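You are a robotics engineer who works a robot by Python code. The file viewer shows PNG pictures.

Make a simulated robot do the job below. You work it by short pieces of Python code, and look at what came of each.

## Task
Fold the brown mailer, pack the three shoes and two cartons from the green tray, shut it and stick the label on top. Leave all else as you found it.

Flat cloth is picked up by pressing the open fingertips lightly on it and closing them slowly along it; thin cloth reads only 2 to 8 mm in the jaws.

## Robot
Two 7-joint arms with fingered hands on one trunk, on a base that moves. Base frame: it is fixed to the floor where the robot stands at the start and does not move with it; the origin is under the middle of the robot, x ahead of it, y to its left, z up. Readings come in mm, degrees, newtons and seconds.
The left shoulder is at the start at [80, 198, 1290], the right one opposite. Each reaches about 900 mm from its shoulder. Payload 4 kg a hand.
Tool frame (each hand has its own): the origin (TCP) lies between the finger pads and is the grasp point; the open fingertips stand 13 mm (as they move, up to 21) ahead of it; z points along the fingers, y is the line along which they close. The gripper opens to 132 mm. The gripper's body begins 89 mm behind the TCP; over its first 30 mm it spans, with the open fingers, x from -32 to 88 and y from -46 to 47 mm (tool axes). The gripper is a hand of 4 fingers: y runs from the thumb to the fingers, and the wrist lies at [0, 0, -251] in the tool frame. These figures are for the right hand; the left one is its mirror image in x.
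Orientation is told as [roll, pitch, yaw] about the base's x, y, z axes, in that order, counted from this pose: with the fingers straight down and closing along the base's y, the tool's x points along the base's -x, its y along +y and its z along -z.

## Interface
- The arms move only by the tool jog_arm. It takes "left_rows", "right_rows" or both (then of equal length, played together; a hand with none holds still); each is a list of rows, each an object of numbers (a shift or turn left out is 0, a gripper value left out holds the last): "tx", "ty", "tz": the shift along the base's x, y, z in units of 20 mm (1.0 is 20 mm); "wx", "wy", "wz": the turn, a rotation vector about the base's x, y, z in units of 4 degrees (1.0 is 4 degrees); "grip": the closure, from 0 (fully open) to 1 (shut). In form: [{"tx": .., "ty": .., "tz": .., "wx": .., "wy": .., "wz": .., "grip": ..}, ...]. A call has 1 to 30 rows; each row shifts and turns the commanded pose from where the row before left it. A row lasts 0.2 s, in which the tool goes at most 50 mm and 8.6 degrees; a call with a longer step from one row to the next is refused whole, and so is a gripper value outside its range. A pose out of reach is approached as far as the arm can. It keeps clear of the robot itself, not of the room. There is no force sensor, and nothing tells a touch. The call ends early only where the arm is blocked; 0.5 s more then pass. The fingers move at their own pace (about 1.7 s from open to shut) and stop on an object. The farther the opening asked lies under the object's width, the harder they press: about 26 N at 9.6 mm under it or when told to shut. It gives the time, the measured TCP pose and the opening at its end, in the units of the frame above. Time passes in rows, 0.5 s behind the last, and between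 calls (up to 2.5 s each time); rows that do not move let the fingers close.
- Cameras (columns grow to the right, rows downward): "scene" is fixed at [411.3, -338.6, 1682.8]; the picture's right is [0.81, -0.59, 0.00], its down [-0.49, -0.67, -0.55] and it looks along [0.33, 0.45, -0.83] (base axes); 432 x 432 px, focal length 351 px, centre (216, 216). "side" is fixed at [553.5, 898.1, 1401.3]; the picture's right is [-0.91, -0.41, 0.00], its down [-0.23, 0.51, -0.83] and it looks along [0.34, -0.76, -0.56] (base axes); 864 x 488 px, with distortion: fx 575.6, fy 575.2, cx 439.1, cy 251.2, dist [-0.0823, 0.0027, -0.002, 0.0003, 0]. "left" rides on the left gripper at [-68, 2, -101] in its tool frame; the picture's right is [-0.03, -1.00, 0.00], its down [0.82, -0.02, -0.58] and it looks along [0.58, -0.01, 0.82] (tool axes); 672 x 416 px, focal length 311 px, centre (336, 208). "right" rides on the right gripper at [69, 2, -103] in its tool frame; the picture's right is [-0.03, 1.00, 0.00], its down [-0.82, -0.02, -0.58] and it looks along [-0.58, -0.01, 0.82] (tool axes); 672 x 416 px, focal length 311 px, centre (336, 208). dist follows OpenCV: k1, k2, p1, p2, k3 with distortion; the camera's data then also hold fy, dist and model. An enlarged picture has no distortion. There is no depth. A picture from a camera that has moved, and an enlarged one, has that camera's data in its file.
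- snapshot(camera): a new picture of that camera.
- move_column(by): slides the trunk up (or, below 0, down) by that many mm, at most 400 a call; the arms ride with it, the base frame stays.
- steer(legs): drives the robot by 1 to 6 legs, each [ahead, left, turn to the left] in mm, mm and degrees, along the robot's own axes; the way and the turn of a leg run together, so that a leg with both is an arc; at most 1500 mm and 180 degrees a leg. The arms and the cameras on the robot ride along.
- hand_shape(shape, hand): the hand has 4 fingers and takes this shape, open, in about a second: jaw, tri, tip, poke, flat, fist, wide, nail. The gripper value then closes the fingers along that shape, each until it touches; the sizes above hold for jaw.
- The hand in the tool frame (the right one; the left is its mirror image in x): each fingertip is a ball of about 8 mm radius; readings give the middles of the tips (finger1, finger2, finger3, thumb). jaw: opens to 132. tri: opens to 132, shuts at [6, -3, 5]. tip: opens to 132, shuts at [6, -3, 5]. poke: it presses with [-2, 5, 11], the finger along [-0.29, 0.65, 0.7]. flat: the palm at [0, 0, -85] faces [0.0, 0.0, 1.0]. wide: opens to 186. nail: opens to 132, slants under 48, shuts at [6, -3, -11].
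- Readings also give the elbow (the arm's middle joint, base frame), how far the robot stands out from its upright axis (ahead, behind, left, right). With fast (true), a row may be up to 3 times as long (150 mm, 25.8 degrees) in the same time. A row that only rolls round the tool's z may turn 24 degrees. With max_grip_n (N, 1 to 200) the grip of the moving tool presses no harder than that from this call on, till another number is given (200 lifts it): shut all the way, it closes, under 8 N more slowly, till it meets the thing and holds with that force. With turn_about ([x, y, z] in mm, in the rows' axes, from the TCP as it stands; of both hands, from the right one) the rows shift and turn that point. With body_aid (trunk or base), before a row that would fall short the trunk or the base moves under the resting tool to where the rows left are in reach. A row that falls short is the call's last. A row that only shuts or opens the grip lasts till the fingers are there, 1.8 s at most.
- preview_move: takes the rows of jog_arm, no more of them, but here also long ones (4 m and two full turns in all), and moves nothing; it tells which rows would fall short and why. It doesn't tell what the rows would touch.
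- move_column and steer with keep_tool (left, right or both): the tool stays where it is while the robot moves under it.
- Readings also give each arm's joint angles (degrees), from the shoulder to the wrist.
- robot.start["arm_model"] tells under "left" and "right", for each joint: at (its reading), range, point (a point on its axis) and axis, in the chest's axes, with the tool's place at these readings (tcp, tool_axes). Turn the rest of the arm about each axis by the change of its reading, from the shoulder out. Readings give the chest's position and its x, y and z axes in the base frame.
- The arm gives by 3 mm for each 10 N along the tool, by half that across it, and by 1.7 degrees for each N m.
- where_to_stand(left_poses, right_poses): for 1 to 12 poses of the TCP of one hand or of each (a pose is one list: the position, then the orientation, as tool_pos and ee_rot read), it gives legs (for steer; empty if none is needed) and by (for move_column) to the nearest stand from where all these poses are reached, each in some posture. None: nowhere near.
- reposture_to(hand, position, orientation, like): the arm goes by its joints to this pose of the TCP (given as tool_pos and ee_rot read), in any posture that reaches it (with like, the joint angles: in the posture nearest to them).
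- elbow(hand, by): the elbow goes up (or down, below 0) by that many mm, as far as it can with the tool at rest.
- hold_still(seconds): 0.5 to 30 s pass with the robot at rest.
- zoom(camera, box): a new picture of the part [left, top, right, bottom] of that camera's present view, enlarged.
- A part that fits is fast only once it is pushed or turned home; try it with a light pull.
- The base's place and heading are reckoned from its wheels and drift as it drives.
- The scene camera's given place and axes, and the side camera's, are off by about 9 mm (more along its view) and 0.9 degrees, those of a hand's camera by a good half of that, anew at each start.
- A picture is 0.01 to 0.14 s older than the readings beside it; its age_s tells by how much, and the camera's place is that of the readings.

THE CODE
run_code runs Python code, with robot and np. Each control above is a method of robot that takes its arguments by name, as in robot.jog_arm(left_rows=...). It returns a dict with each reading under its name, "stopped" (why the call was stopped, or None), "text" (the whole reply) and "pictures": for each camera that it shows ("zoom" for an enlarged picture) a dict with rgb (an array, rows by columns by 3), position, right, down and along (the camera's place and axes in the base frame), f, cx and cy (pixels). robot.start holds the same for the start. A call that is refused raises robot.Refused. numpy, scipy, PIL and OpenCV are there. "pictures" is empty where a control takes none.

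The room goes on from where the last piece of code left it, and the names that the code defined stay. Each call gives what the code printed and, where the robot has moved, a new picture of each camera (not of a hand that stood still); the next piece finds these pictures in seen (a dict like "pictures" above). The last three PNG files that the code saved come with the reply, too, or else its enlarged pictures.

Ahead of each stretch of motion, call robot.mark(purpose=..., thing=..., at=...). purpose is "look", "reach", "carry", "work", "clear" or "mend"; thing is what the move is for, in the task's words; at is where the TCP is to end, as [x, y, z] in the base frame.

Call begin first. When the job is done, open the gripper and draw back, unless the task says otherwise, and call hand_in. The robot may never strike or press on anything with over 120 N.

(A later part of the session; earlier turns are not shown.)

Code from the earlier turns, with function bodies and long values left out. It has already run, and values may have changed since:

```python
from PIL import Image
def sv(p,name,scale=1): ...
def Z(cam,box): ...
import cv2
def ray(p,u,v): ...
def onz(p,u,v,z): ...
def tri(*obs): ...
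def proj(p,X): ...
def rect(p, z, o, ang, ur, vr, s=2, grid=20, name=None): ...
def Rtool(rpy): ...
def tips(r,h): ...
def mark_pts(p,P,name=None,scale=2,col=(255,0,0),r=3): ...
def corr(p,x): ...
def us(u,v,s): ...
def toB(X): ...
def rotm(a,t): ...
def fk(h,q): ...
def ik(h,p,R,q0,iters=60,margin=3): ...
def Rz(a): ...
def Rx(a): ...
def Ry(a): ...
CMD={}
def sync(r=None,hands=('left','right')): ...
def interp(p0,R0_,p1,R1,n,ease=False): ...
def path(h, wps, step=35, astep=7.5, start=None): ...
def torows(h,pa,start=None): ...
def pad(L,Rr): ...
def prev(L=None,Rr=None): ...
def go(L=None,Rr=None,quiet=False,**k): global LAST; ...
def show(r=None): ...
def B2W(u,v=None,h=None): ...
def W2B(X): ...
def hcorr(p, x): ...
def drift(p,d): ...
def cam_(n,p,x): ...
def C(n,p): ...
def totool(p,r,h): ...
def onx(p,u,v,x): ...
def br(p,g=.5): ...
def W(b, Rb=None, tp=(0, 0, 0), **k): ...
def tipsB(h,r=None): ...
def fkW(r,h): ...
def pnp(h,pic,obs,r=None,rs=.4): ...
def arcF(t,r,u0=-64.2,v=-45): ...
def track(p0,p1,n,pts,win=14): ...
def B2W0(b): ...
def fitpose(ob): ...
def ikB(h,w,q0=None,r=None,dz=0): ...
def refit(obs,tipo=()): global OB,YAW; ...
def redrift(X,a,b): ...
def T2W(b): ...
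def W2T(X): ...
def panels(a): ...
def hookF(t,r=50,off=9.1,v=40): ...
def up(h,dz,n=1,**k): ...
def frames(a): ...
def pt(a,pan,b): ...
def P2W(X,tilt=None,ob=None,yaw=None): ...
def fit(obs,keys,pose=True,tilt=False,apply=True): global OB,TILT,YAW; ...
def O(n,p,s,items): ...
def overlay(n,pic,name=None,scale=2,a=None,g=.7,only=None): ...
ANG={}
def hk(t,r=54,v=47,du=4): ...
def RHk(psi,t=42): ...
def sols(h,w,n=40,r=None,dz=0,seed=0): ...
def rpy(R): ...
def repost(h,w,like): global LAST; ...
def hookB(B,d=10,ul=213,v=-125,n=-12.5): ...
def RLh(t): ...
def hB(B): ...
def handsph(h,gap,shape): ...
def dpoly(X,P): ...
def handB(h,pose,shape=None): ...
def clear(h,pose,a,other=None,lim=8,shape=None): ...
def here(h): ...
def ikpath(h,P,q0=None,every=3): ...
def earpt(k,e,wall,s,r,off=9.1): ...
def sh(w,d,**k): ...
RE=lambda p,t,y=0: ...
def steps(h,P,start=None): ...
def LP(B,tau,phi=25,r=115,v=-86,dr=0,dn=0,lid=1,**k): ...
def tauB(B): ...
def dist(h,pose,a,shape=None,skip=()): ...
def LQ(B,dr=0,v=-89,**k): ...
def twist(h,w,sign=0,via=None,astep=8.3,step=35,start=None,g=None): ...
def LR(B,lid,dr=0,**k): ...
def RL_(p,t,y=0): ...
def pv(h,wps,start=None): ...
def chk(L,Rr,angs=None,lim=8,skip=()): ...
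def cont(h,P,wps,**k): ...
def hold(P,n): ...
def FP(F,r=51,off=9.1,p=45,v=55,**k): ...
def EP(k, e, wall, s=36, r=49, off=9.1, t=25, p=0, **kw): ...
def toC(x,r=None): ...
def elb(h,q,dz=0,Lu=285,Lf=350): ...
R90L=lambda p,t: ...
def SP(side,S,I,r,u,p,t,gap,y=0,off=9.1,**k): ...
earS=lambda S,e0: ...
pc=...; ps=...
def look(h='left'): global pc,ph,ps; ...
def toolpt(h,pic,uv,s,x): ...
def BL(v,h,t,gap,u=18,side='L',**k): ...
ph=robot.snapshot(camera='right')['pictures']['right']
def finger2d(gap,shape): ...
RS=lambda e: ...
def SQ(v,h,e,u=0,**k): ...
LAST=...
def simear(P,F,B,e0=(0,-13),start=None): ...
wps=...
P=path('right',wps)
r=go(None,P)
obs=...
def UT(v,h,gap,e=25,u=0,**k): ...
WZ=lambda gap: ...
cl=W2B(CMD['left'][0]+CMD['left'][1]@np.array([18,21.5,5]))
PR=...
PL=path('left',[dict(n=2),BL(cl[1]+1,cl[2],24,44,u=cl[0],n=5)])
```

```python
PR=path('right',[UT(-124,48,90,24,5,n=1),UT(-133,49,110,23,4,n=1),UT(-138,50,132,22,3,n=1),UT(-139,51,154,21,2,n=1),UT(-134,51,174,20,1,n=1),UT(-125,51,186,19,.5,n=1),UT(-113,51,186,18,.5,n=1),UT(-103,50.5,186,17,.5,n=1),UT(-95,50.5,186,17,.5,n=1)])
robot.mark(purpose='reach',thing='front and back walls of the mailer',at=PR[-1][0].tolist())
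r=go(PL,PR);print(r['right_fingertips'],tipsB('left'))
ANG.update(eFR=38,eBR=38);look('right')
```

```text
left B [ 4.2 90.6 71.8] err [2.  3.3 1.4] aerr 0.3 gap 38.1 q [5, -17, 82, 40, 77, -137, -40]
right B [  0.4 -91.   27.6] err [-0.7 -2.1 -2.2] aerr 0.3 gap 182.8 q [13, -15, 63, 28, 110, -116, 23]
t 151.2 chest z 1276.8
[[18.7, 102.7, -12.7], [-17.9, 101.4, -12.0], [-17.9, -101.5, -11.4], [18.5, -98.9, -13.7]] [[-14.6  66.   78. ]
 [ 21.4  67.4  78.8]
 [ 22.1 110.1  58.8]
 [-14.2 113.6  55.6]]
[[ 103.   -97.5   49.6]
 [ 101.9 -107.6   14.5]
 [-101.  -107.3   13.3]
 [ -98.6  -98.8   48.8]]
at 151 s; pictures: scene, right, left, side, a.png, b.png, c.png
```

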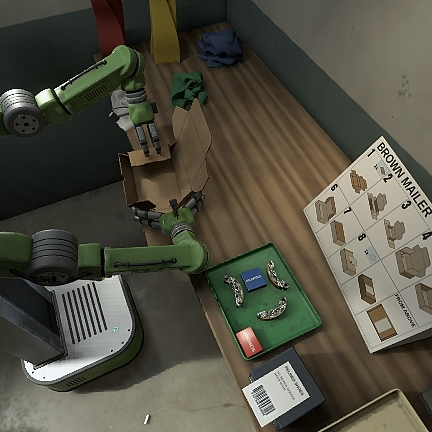

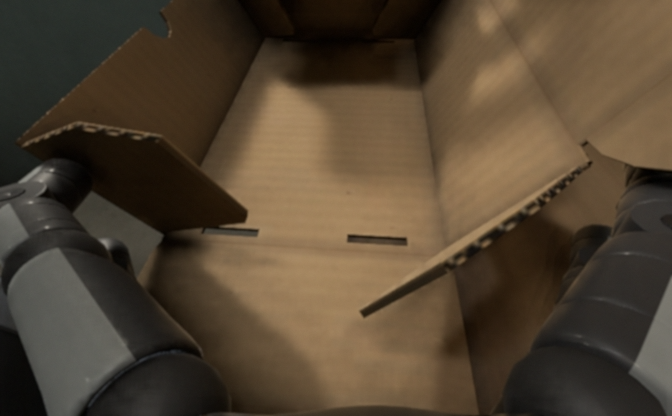

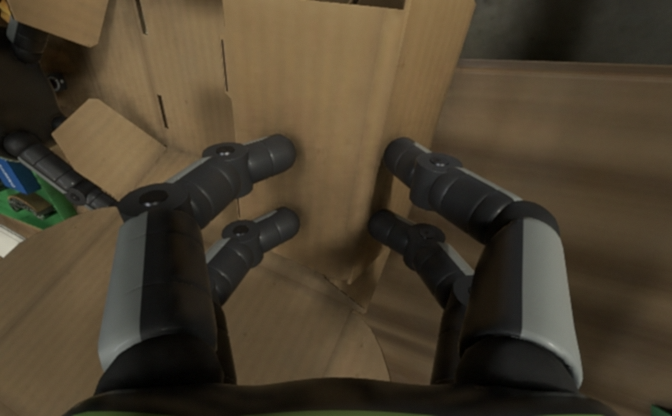

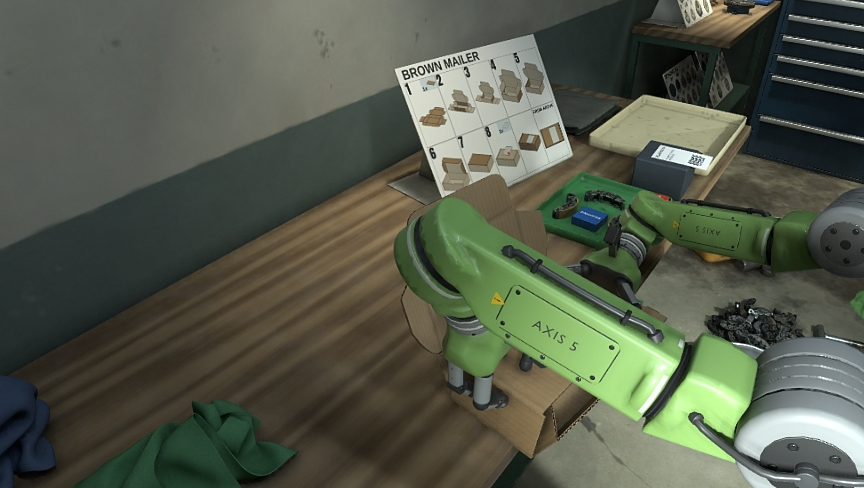

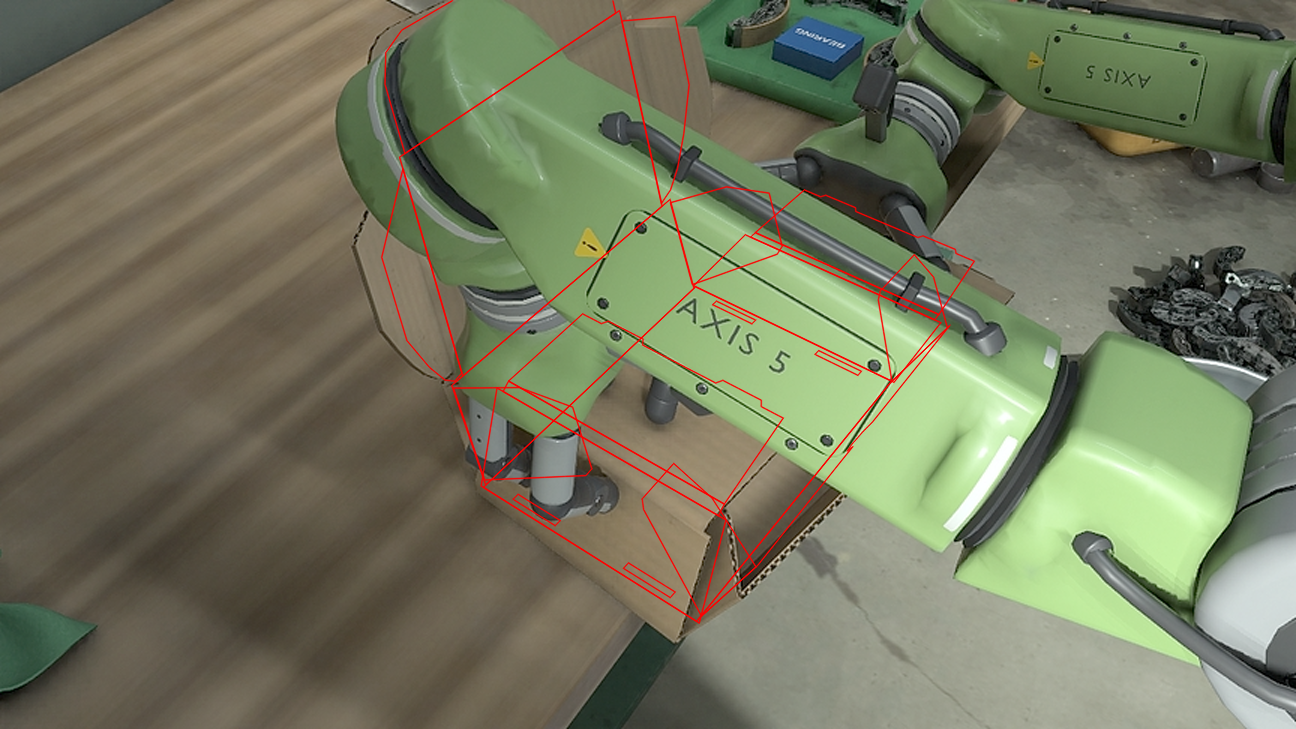

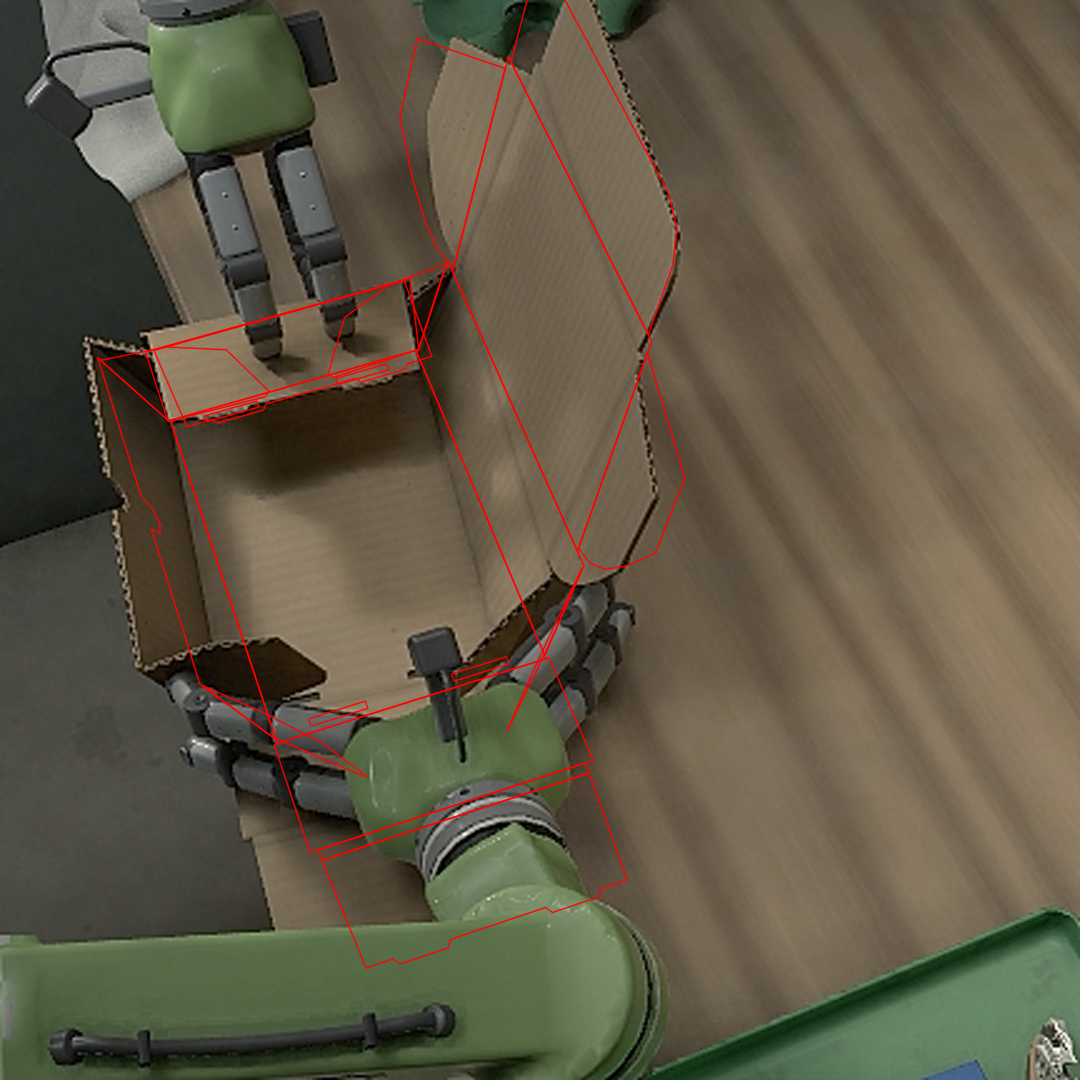

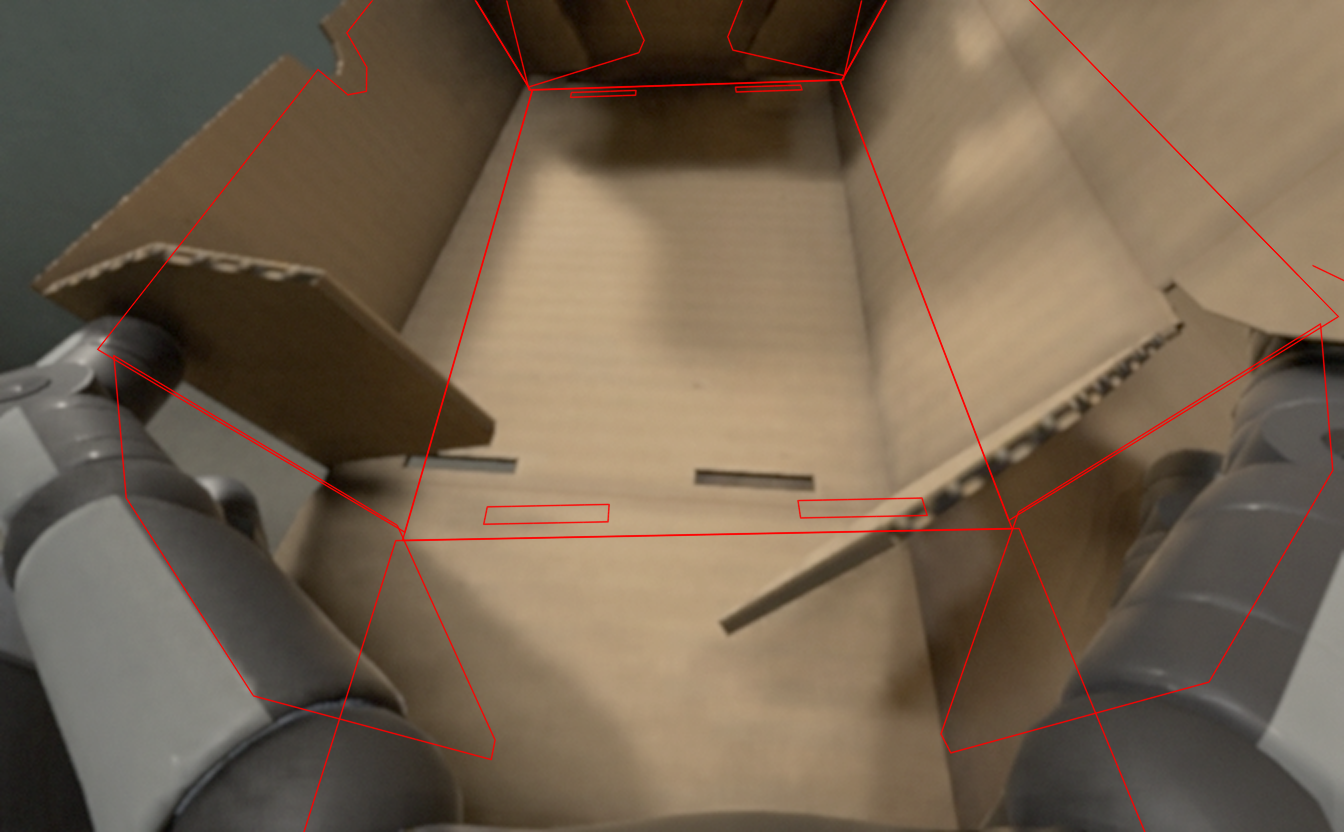

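```python
obs=O('scene',pc,2.5,[('F',(-129,105),(86,339)),('F',(-129,-105),(138,666)),('B',(129,-105),(552,573)),('IL',(-60.2,237.7),(168,417)),('IL',(60.2,237.7),(419,368)),('IL',(-63.5,177),(145,335)),
 ('eFR',(-110.8,-166.3),(279,638)),('SR',(-67.5,-171),(242,838)),('lid',(257.5,-96),(641,355)),('dR',(231.7,-150.2),(656,495))])
obs+=O('side',ps,1.5,[('SL',(-67.5,107),(676,642)),('SL',(67.5,107),(476,486)),('SL',(-67.5,171),(708,533)),('F',(-129,105),(741,596))])
obs+=O('right',ph,2,[('base',(-21.2,-101.2),(516,466)),('base',(21.2,-101.2),(696,477)),('base',(48.8,-101.2),(813,484)),('F',(-129,-105),(35,285)),('eFR',(-110.8,-166.3),(322,277)),('eBR',(110.8,-166.3),(895,538)),('eFR',(-124,-141),(158,248)),('B',(129,-105),(1183,327)),('base',(-66,107),(532,77)),('base',(66,107),(833,87))])
fit(obs,['F','B','lid','SL','IL','eFR','eBR','dR'])
pl=robot.snapshot(camera='left')['pictures']['left']
overlay('left',pl,'a.png',2);overlay('scene',pc,'b.png',2.5);overlay('right',ph,'c.png',2)
print(tipsB('left'),tipsB('right'),W2B(CMD['left'][0]),W2B(CMD['right'][0]),LAST['left_fingertips'])
```

```text
T [24.5 33.5] yaw-T -9.0 tilt [-0.  0. -0.] {'F': 63.7, 'B': 64.4, 'lid': 2.0, 'SL': 103.3, 'IL': 73.9, 'eFR': 80.1, 'eBR': 48.1, 'dR': -2.4}
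res [2.4 0.9 3.2 0.9 1.2 0.4 1.6 0.6 2.5 1.9 2.3 1.6 3.3 0.3 2.3 2.2 3.4 2.4 1.3 0.2 0.5 3.5 4.2 6.5]
[[-10.   55.5  78. ]
 [ 25.7  60.4  78.8]
 [ 22.2 103.   58.8]
 [-14.3 102.8  55.6]] [[ 123.3  -95.6   49.6]
 [ 123.2 -105.7   14.5]
 [ -78.8 -125.6   13.3]
 [ -77.2 -116.9   48.8]] [ 5.7 78.  70.4] [ 20.4 -97.1  29.8] [[-18.7, 25.1, 4.4], [17.3, 24.0, 3.1], [17.8, -23.1, 3.8], [-18.5, -27.5, 5.4]]
at 151 s; pictures: a.png, b.png, c.png
```

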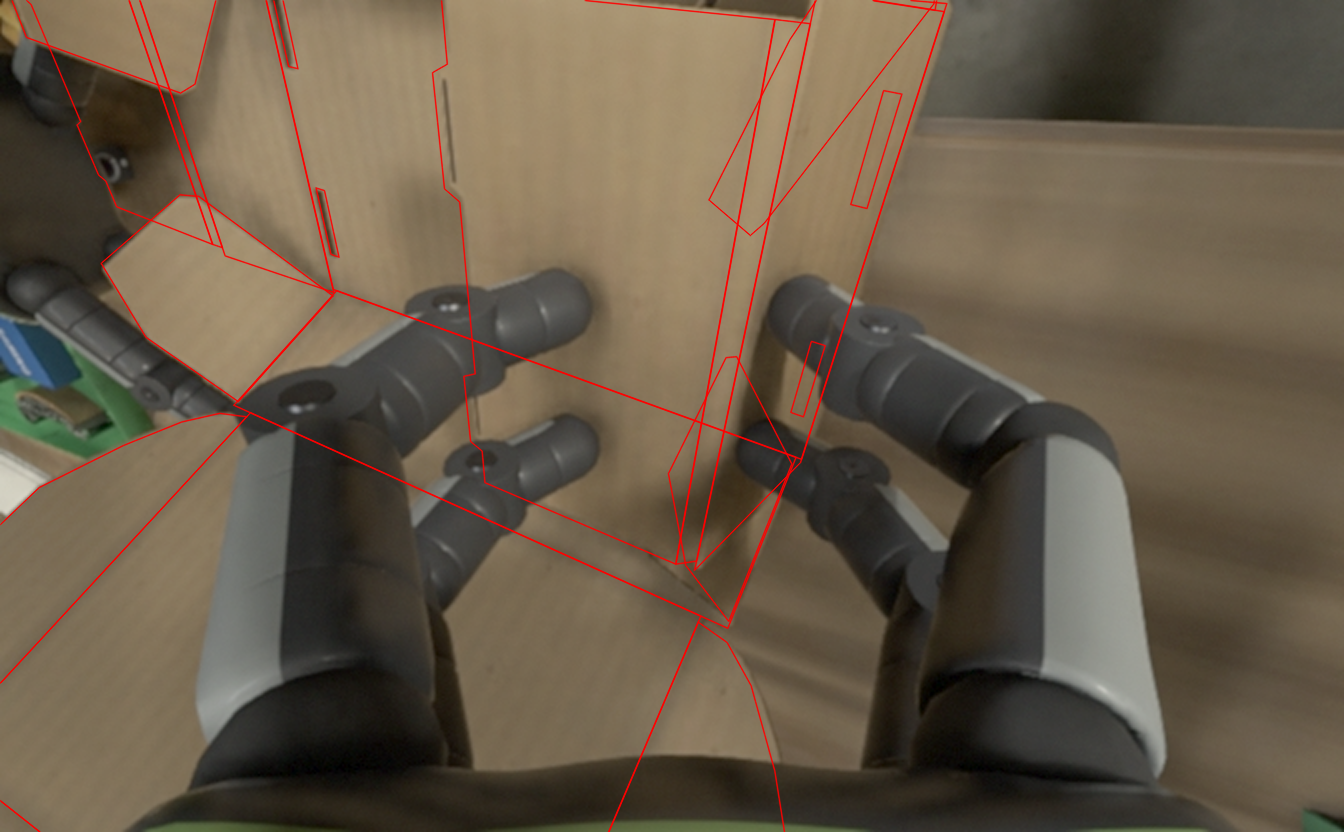

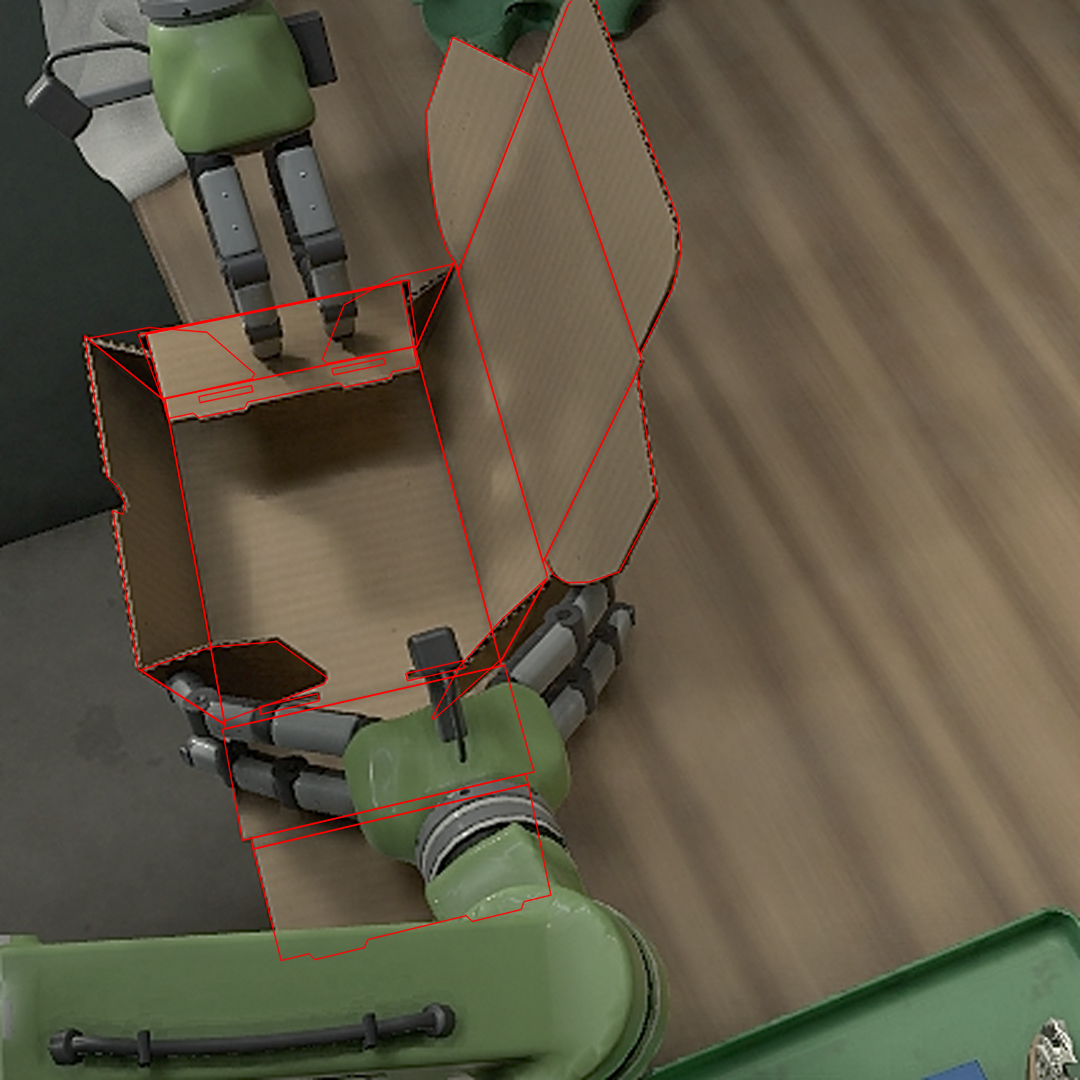

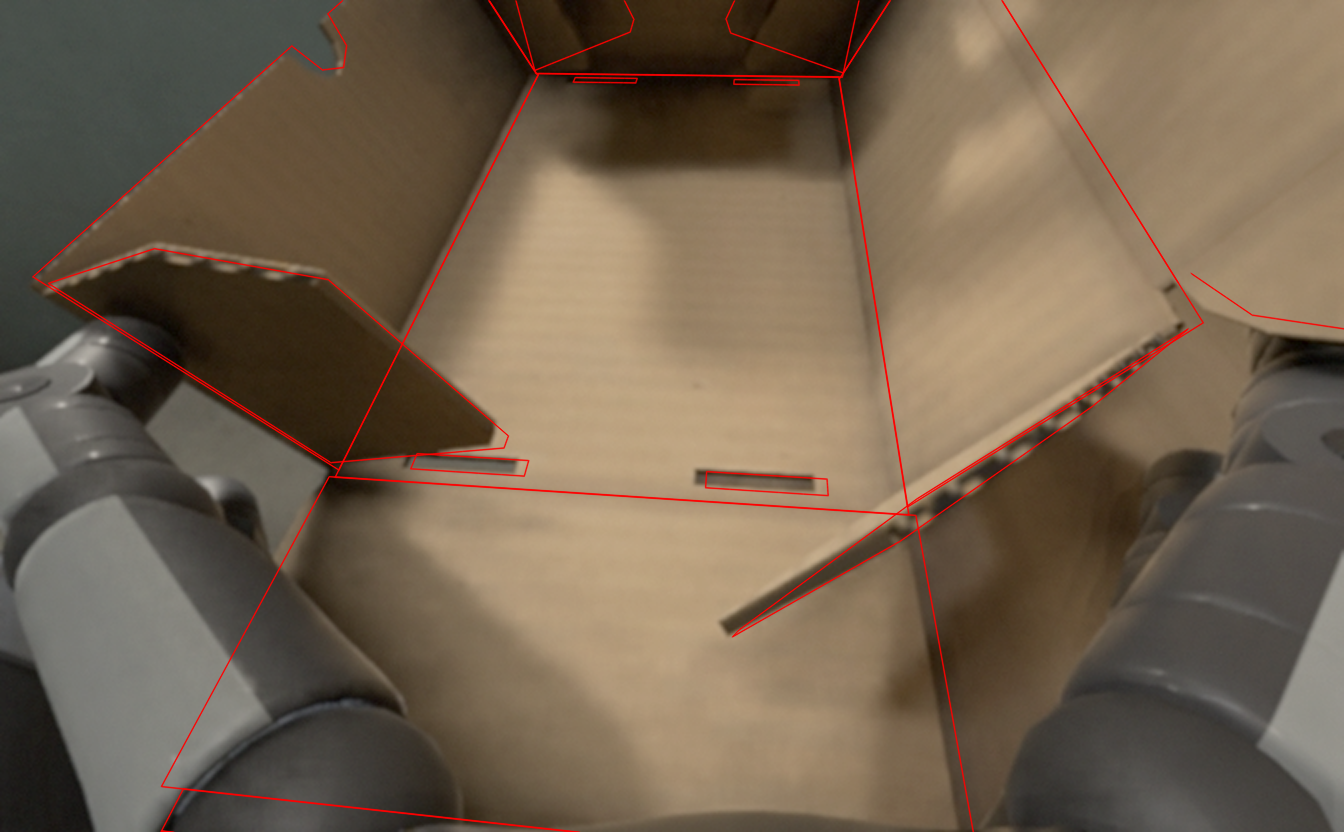

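```python
def UY(v,h,gap,e=17,u=0,y=0,**k): return W((u,v,h),Rz(y)@RS(e),(18,0,WZ(gap)),g=1-gap/186,**k)
print(W2B(CMD['right'][0]+CMD['right'][1]@np.array([18,0,-12])))
PR=path('right',[UY(-110,49.5,186,18,16,6.5,n=1),UY(-111,48.5,186,19,7,7,n=1),UY(-109,48,186,20,.5,6,n=1)])
chk(None,PR,angs=[dict(eFR=e) for e in (62,52,48)],lim=5)
robot.mark(purpose='mend',thing='front and back walls of the mailer',at=PR[-1][0].tolist())
r=go(None,PR);print(r['right_fingertips'],tipsB('left'))
ANG.update(eFR=48);look('right')
```

```text
[  21.  -103.3   50.5]
0 ['R eFR:ball-c 3']
1 ['R dR:mid+c 4']
2 ['R B:dist+c 2', 'R lid:ball+c 4', 'R eBR:dist+c 2', 'R dR:dip+c 2']
left B [ 6.7 79.4 71.7] err [1.5 0.9 1.3] aerr 0.3 gap 39.0 q [5, -17, 81, 41, 76, -136, -41]
right B [  -0.1 -104.8   26.3] err [-0.4 -0.8 -0.7] aerr 0.4 gap 185.2 q [14, -22, 68, 30, 107, -116, 23]
t 152.3 chest z 1282.0
[[18.7, 102.7, -12.7], [-17.9, 102.3, -13.4], [-18.7, -102.9, -12.2], [19.8, -100.1, -14.4]] [[ -8.4  52.   77.5]
 [ 27.7  54.6  78.1]
 [ 22.6 102.9  56.4]
 [-13.9 100.4  55.4]]
[[ 102.7 -100.3   47.9]
 [ 103.5 -113.3   13.7]
 [-100.8 -132.6   13. ]
 [ -99.  -121.4   50. ]]
at 152 s; pictures: scene, right, side, a.png, b.png, c.png
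```

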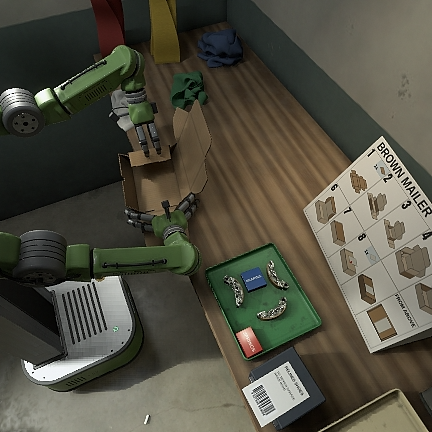

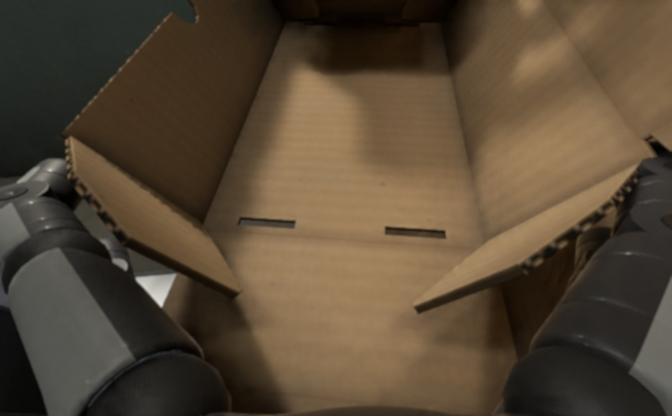

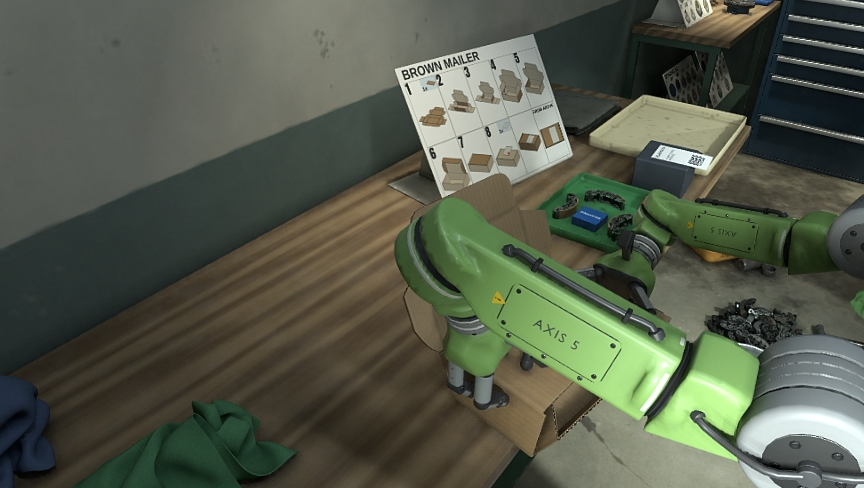

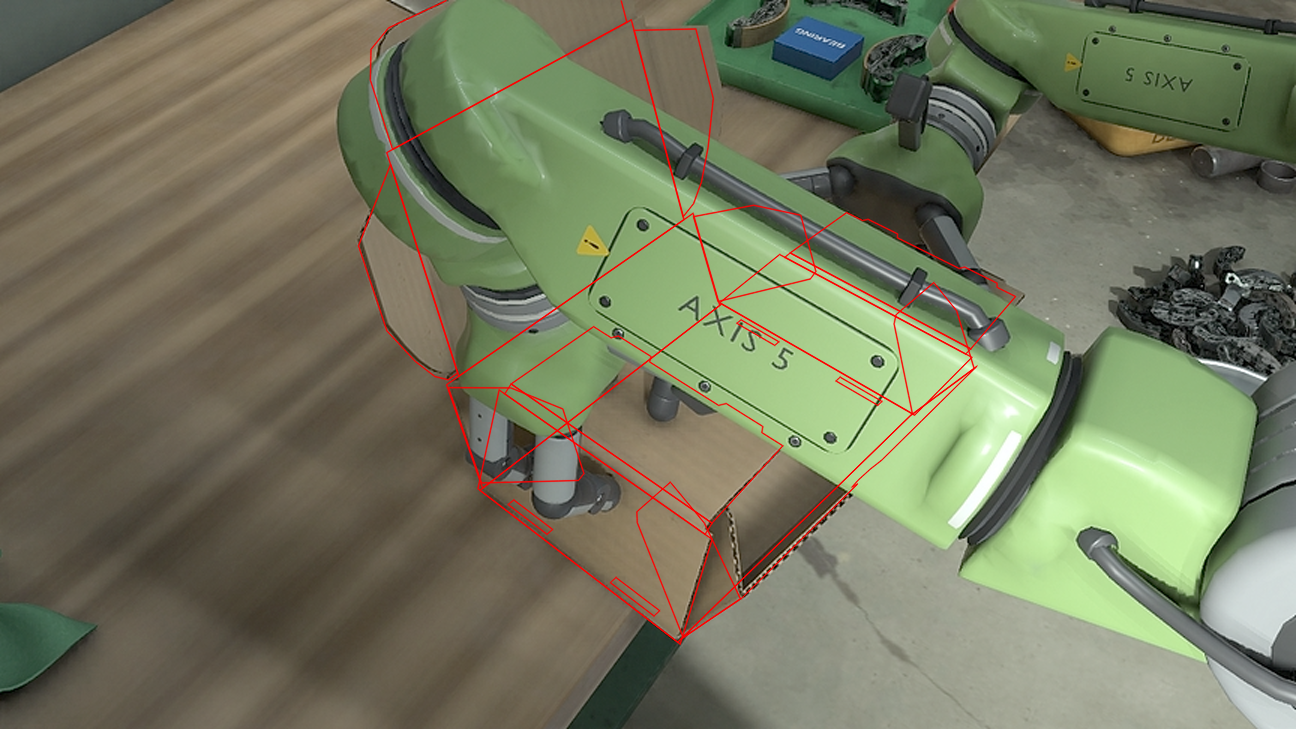

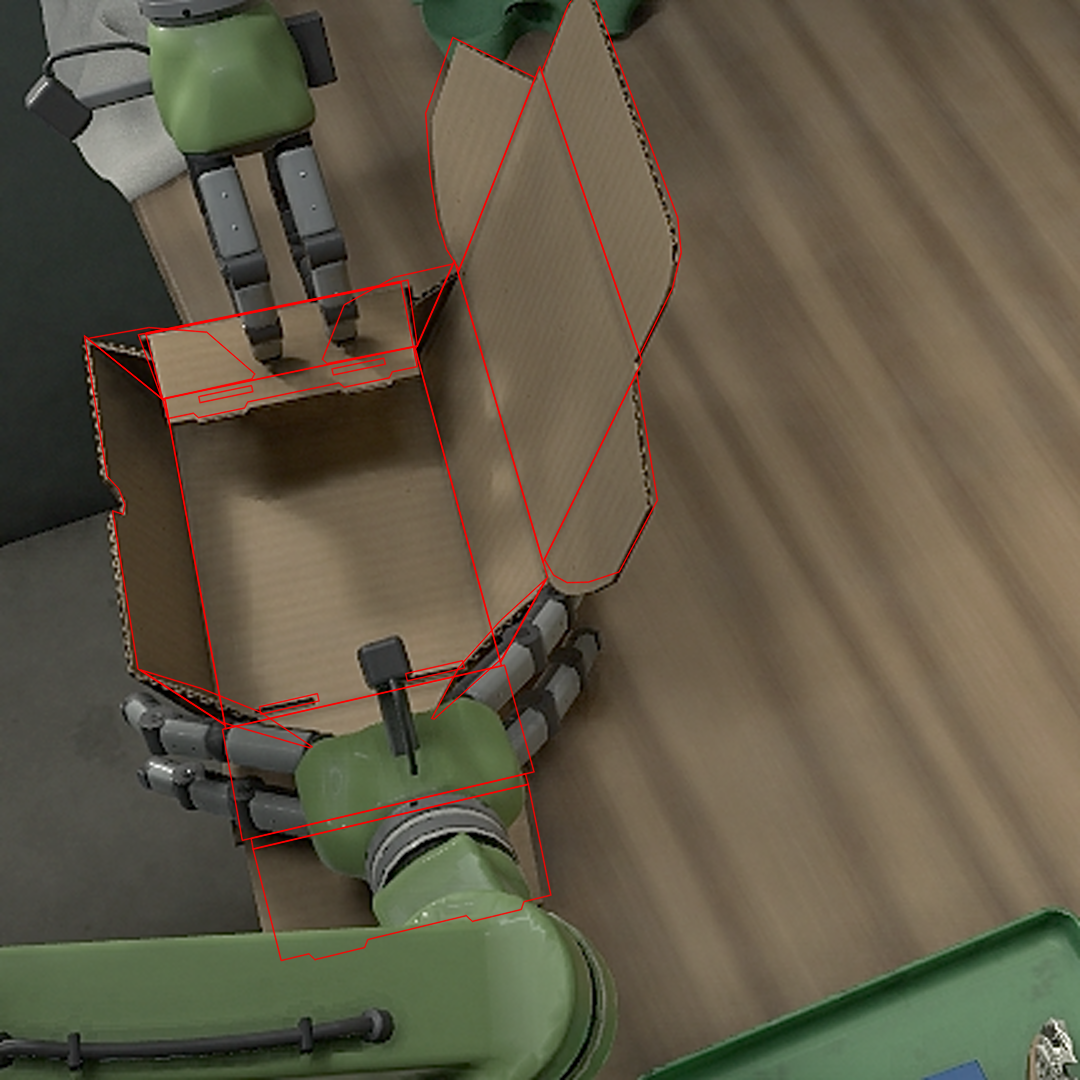

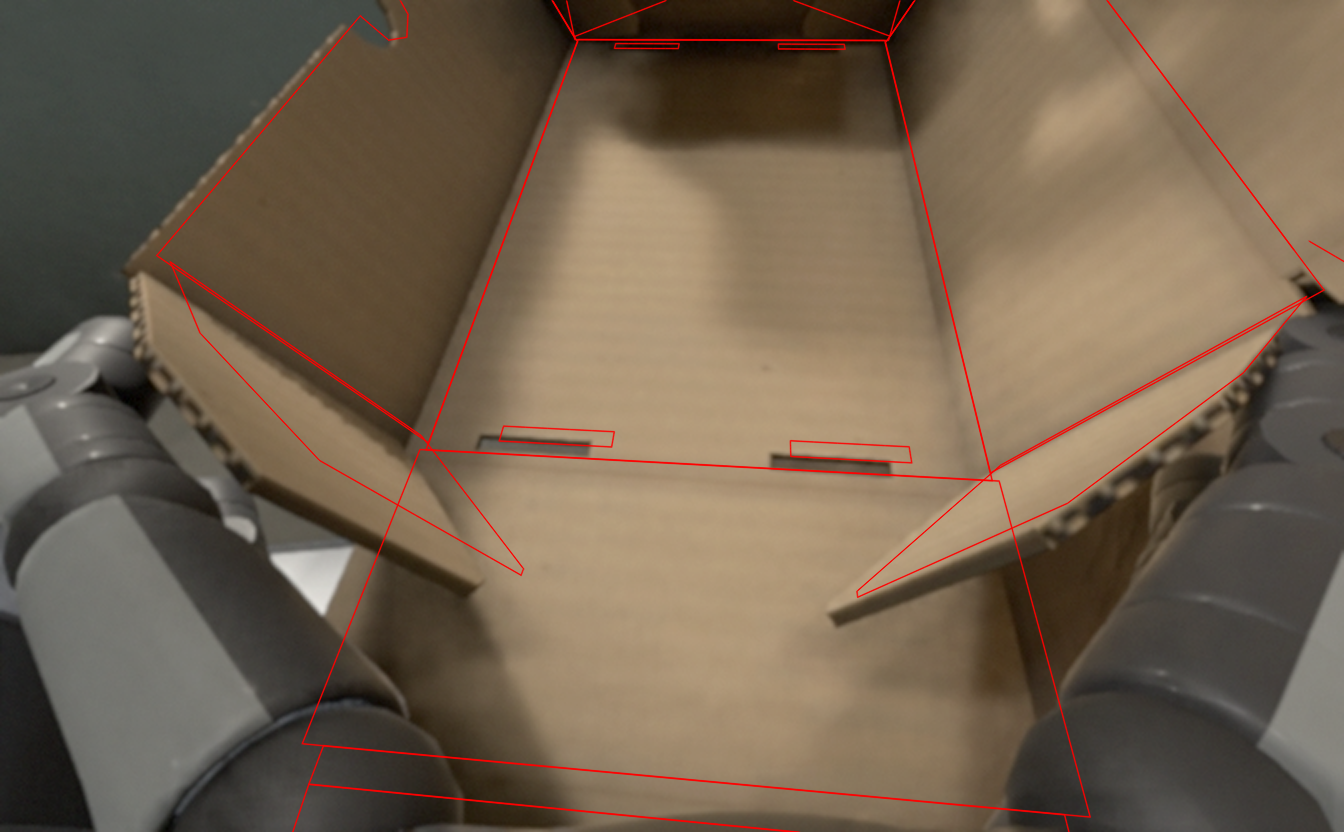

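```python
obs=O('scene',pc,2.5,[('F',(-129,105),(88,341)),('F',(-129,-105),(132,674)),('B',(129,-105),(548,583)),('IL',(-60.2,237.7),(170,423)),('IL',(60.2,237.7),(421,375)),('IL',(-63.5,177),(147,337)),
 ('SR',(-67.5,-171),(234,846)),('lid',(257.5,-96),(637,362)),('dR',(231.7,-150.2),(652,508)),('base',(-21.2,-101.2),(316,702))])
obs+=O('side',ps,1.5,[('SL',(-67.5,107),(679,638)),('SL',(-67.5,171),(711,532)),('F',(-129,105),(743,594))])
obs+=O('right',ph,2,[('base',(-48.8,-101.2),(480,442)),('base',(-21.2,-101.2),(590,449)),('base',(21.2,-101.2),(771,461)),('base',(48.8,-101.2),(890,469)),('F',(-129,-105),(128,270)),('eFR',(-110.8,-166.3),(250,484)),('eBR',(110.8,-166.3),(1045,542)),('eFR',(-70,-165),(476,588)),('eBR',(71,-165),(833,618))])
fit(obs,['F','B','lid','SL','IL','eFR','eBR','dR'])
im=overlay('right',ph,None,2);c=C('right',ph)
for X in tips(LAST,'right'):
    q=(proj(c,X)[0]+.5)*2-.5;rr=8/((X-c['position'])@c['along'])*c['f']*2;cv2.circle(im,tuple(int(x) for x in q),int(rr),(0,255,0),1)
Image.fromarray(im).save('c.png');overlay('scene',pc,'b.png',2.5)
print(tipsB('left'),tipsB('right'),W2B(CMD['left'][0]),W2B(CMD['right'][0]+CMD['right'][1]@np.array([18,0,-12])))
```

```text
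T [23.4 29.9] yaw-T -10.2 tilt [-0.  0.  0.] {'F': 61.7, 'B': 63.8, 'lid': 3.3, 'SL': 102.9, 'IL': 75.2, 'eFR': 45.9, 'eBR': 47.9, 'dR': -3.5}
res [1.9 1.5 2.8 0.6 0.9 1.  0.5 5.  2.4 1.5 0.6 1.1 1.  1.8 2.2 1.9 2.8 1.6 0.1 0.9 2.2 0.2]
[[ -9.1  55.5  77.5]
 [ 26.9  59.   78.1]
 [ 20.8 107.1  56.4]
 [-15.7 103.8  55.4]] [[ 105.3  -94.3   47.9]
 [ 106.4 -107.3   13.7]
 [ -97.5 -131.    13. ]
 [ -95.9 -119.8   50. ]] [ 4.4 81.9 70.4] [   3.3 -105.2   48. ]
at 152 s; pictures: c.png, b.png
```

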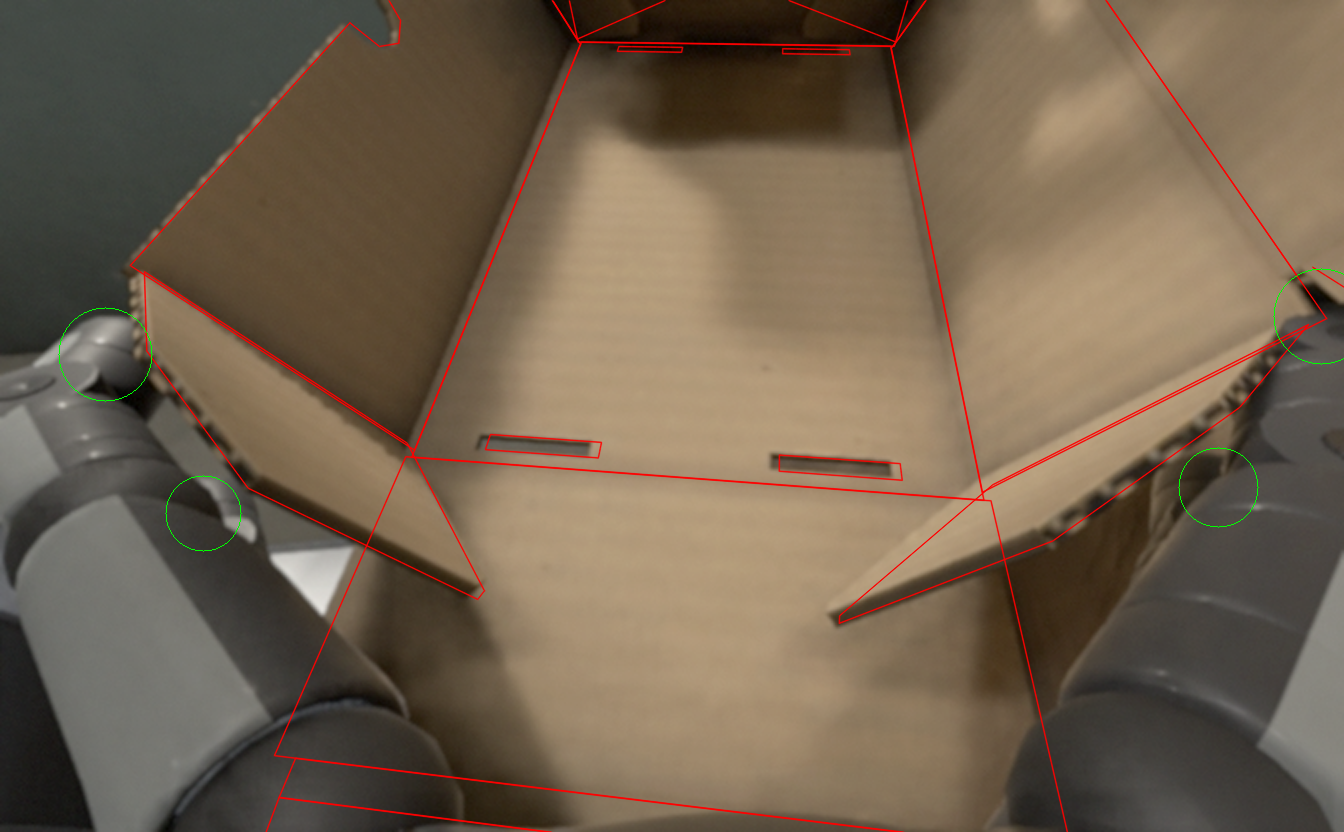

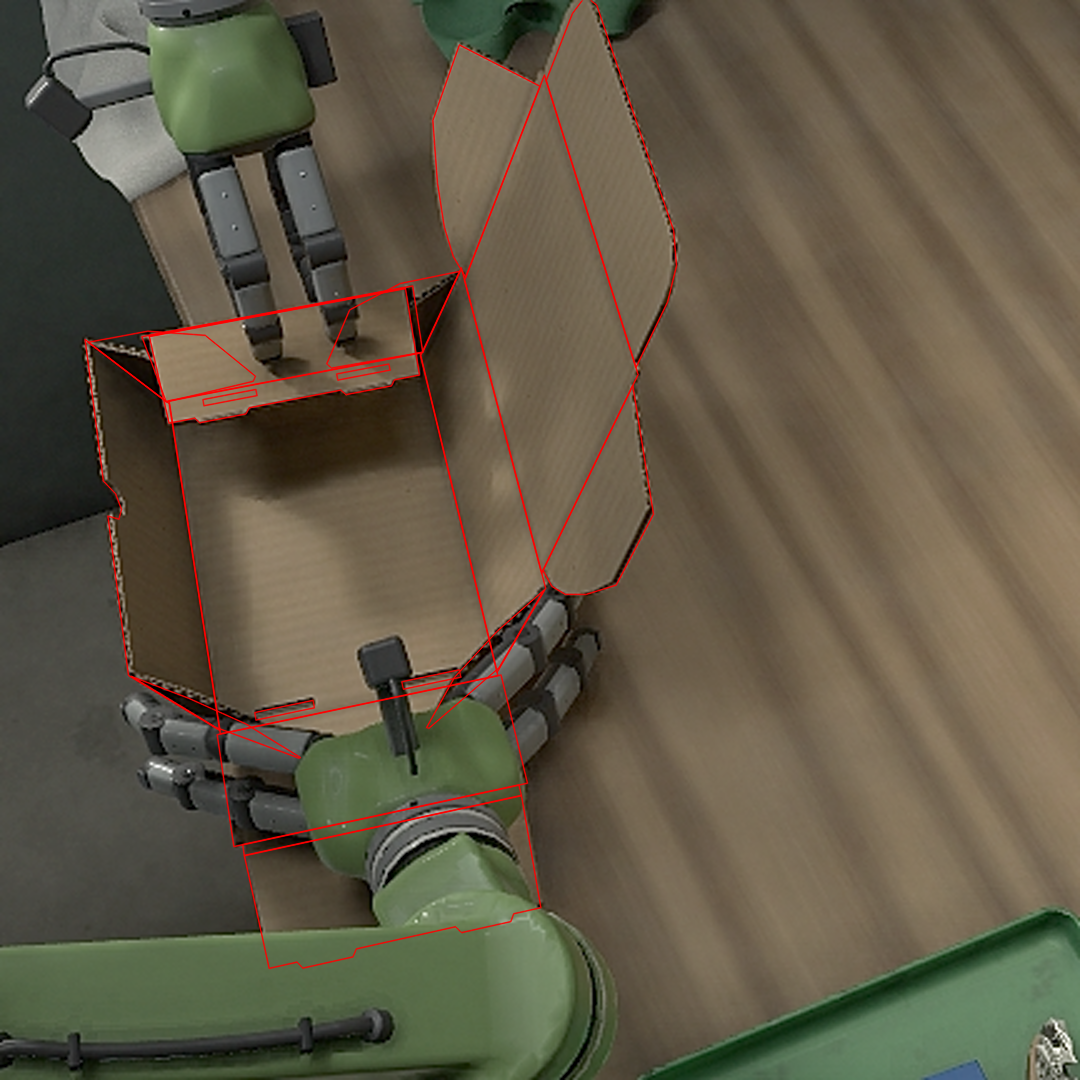

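```python
PR=path('right',[UY(-112,46.5,186,22,.5,3.5,n=1),UY(-110,45.5,186,24,-4,1,n=1),UY(-101.5,45.5,186,24,-4,0,n=1)])
chk(None,PR,lim=3)
robot.mark(purpose='mend',thing='front and back walls of the mailer',at=PR[-1][0].tolist())
r=go(None,PR);print(r['right_fingertips'],tipsB('left'))
look('right')
```

```text
0 ['R B:ball+c 3', 'R eBR:ball+c 3']
1 ['R B:ball+c -0', 'R eBR:ball+c -0']
2 ['R B:ball+c -1', 'R eBR:ball+c -0', 'R dR:dist+c 3']
left B [ 5.4 83.4 71.4] err [1.5 1.  1. ] aerr 0.3 gap 45.1 q [5, -17, 81, 41, 76, -136, -41]
right B [ -3.7 -99.7  22.5] err [-0.5 -1.8 -1.7] aerr 0.2 gap 185.2 q [13, -33, 73, 40, 100, -106, 23]
t 153.4 chest z 1282.0
[[17.7, 104.2, -13.8], [-17.9, 102.3, -13.4], [-18.7, -102.9, -12.2], [19.8, -100.1, -14.4]] [[ -8.7  49.9  79.6]
 [ 26.2  55.5  78.8]
 [ 20.6 110.2  54.6]
 [-14.3 106.7  54.8]]
[[ 100.5 -105.2   44.1]
 [  98.5 -119.5   11.5]
 [-106.7 -118.2   10.6]
 [-103.8 -104.5   46.6]]
at 153 s; pictures: scene, right, left, side, a.png, b.png, c.png
```

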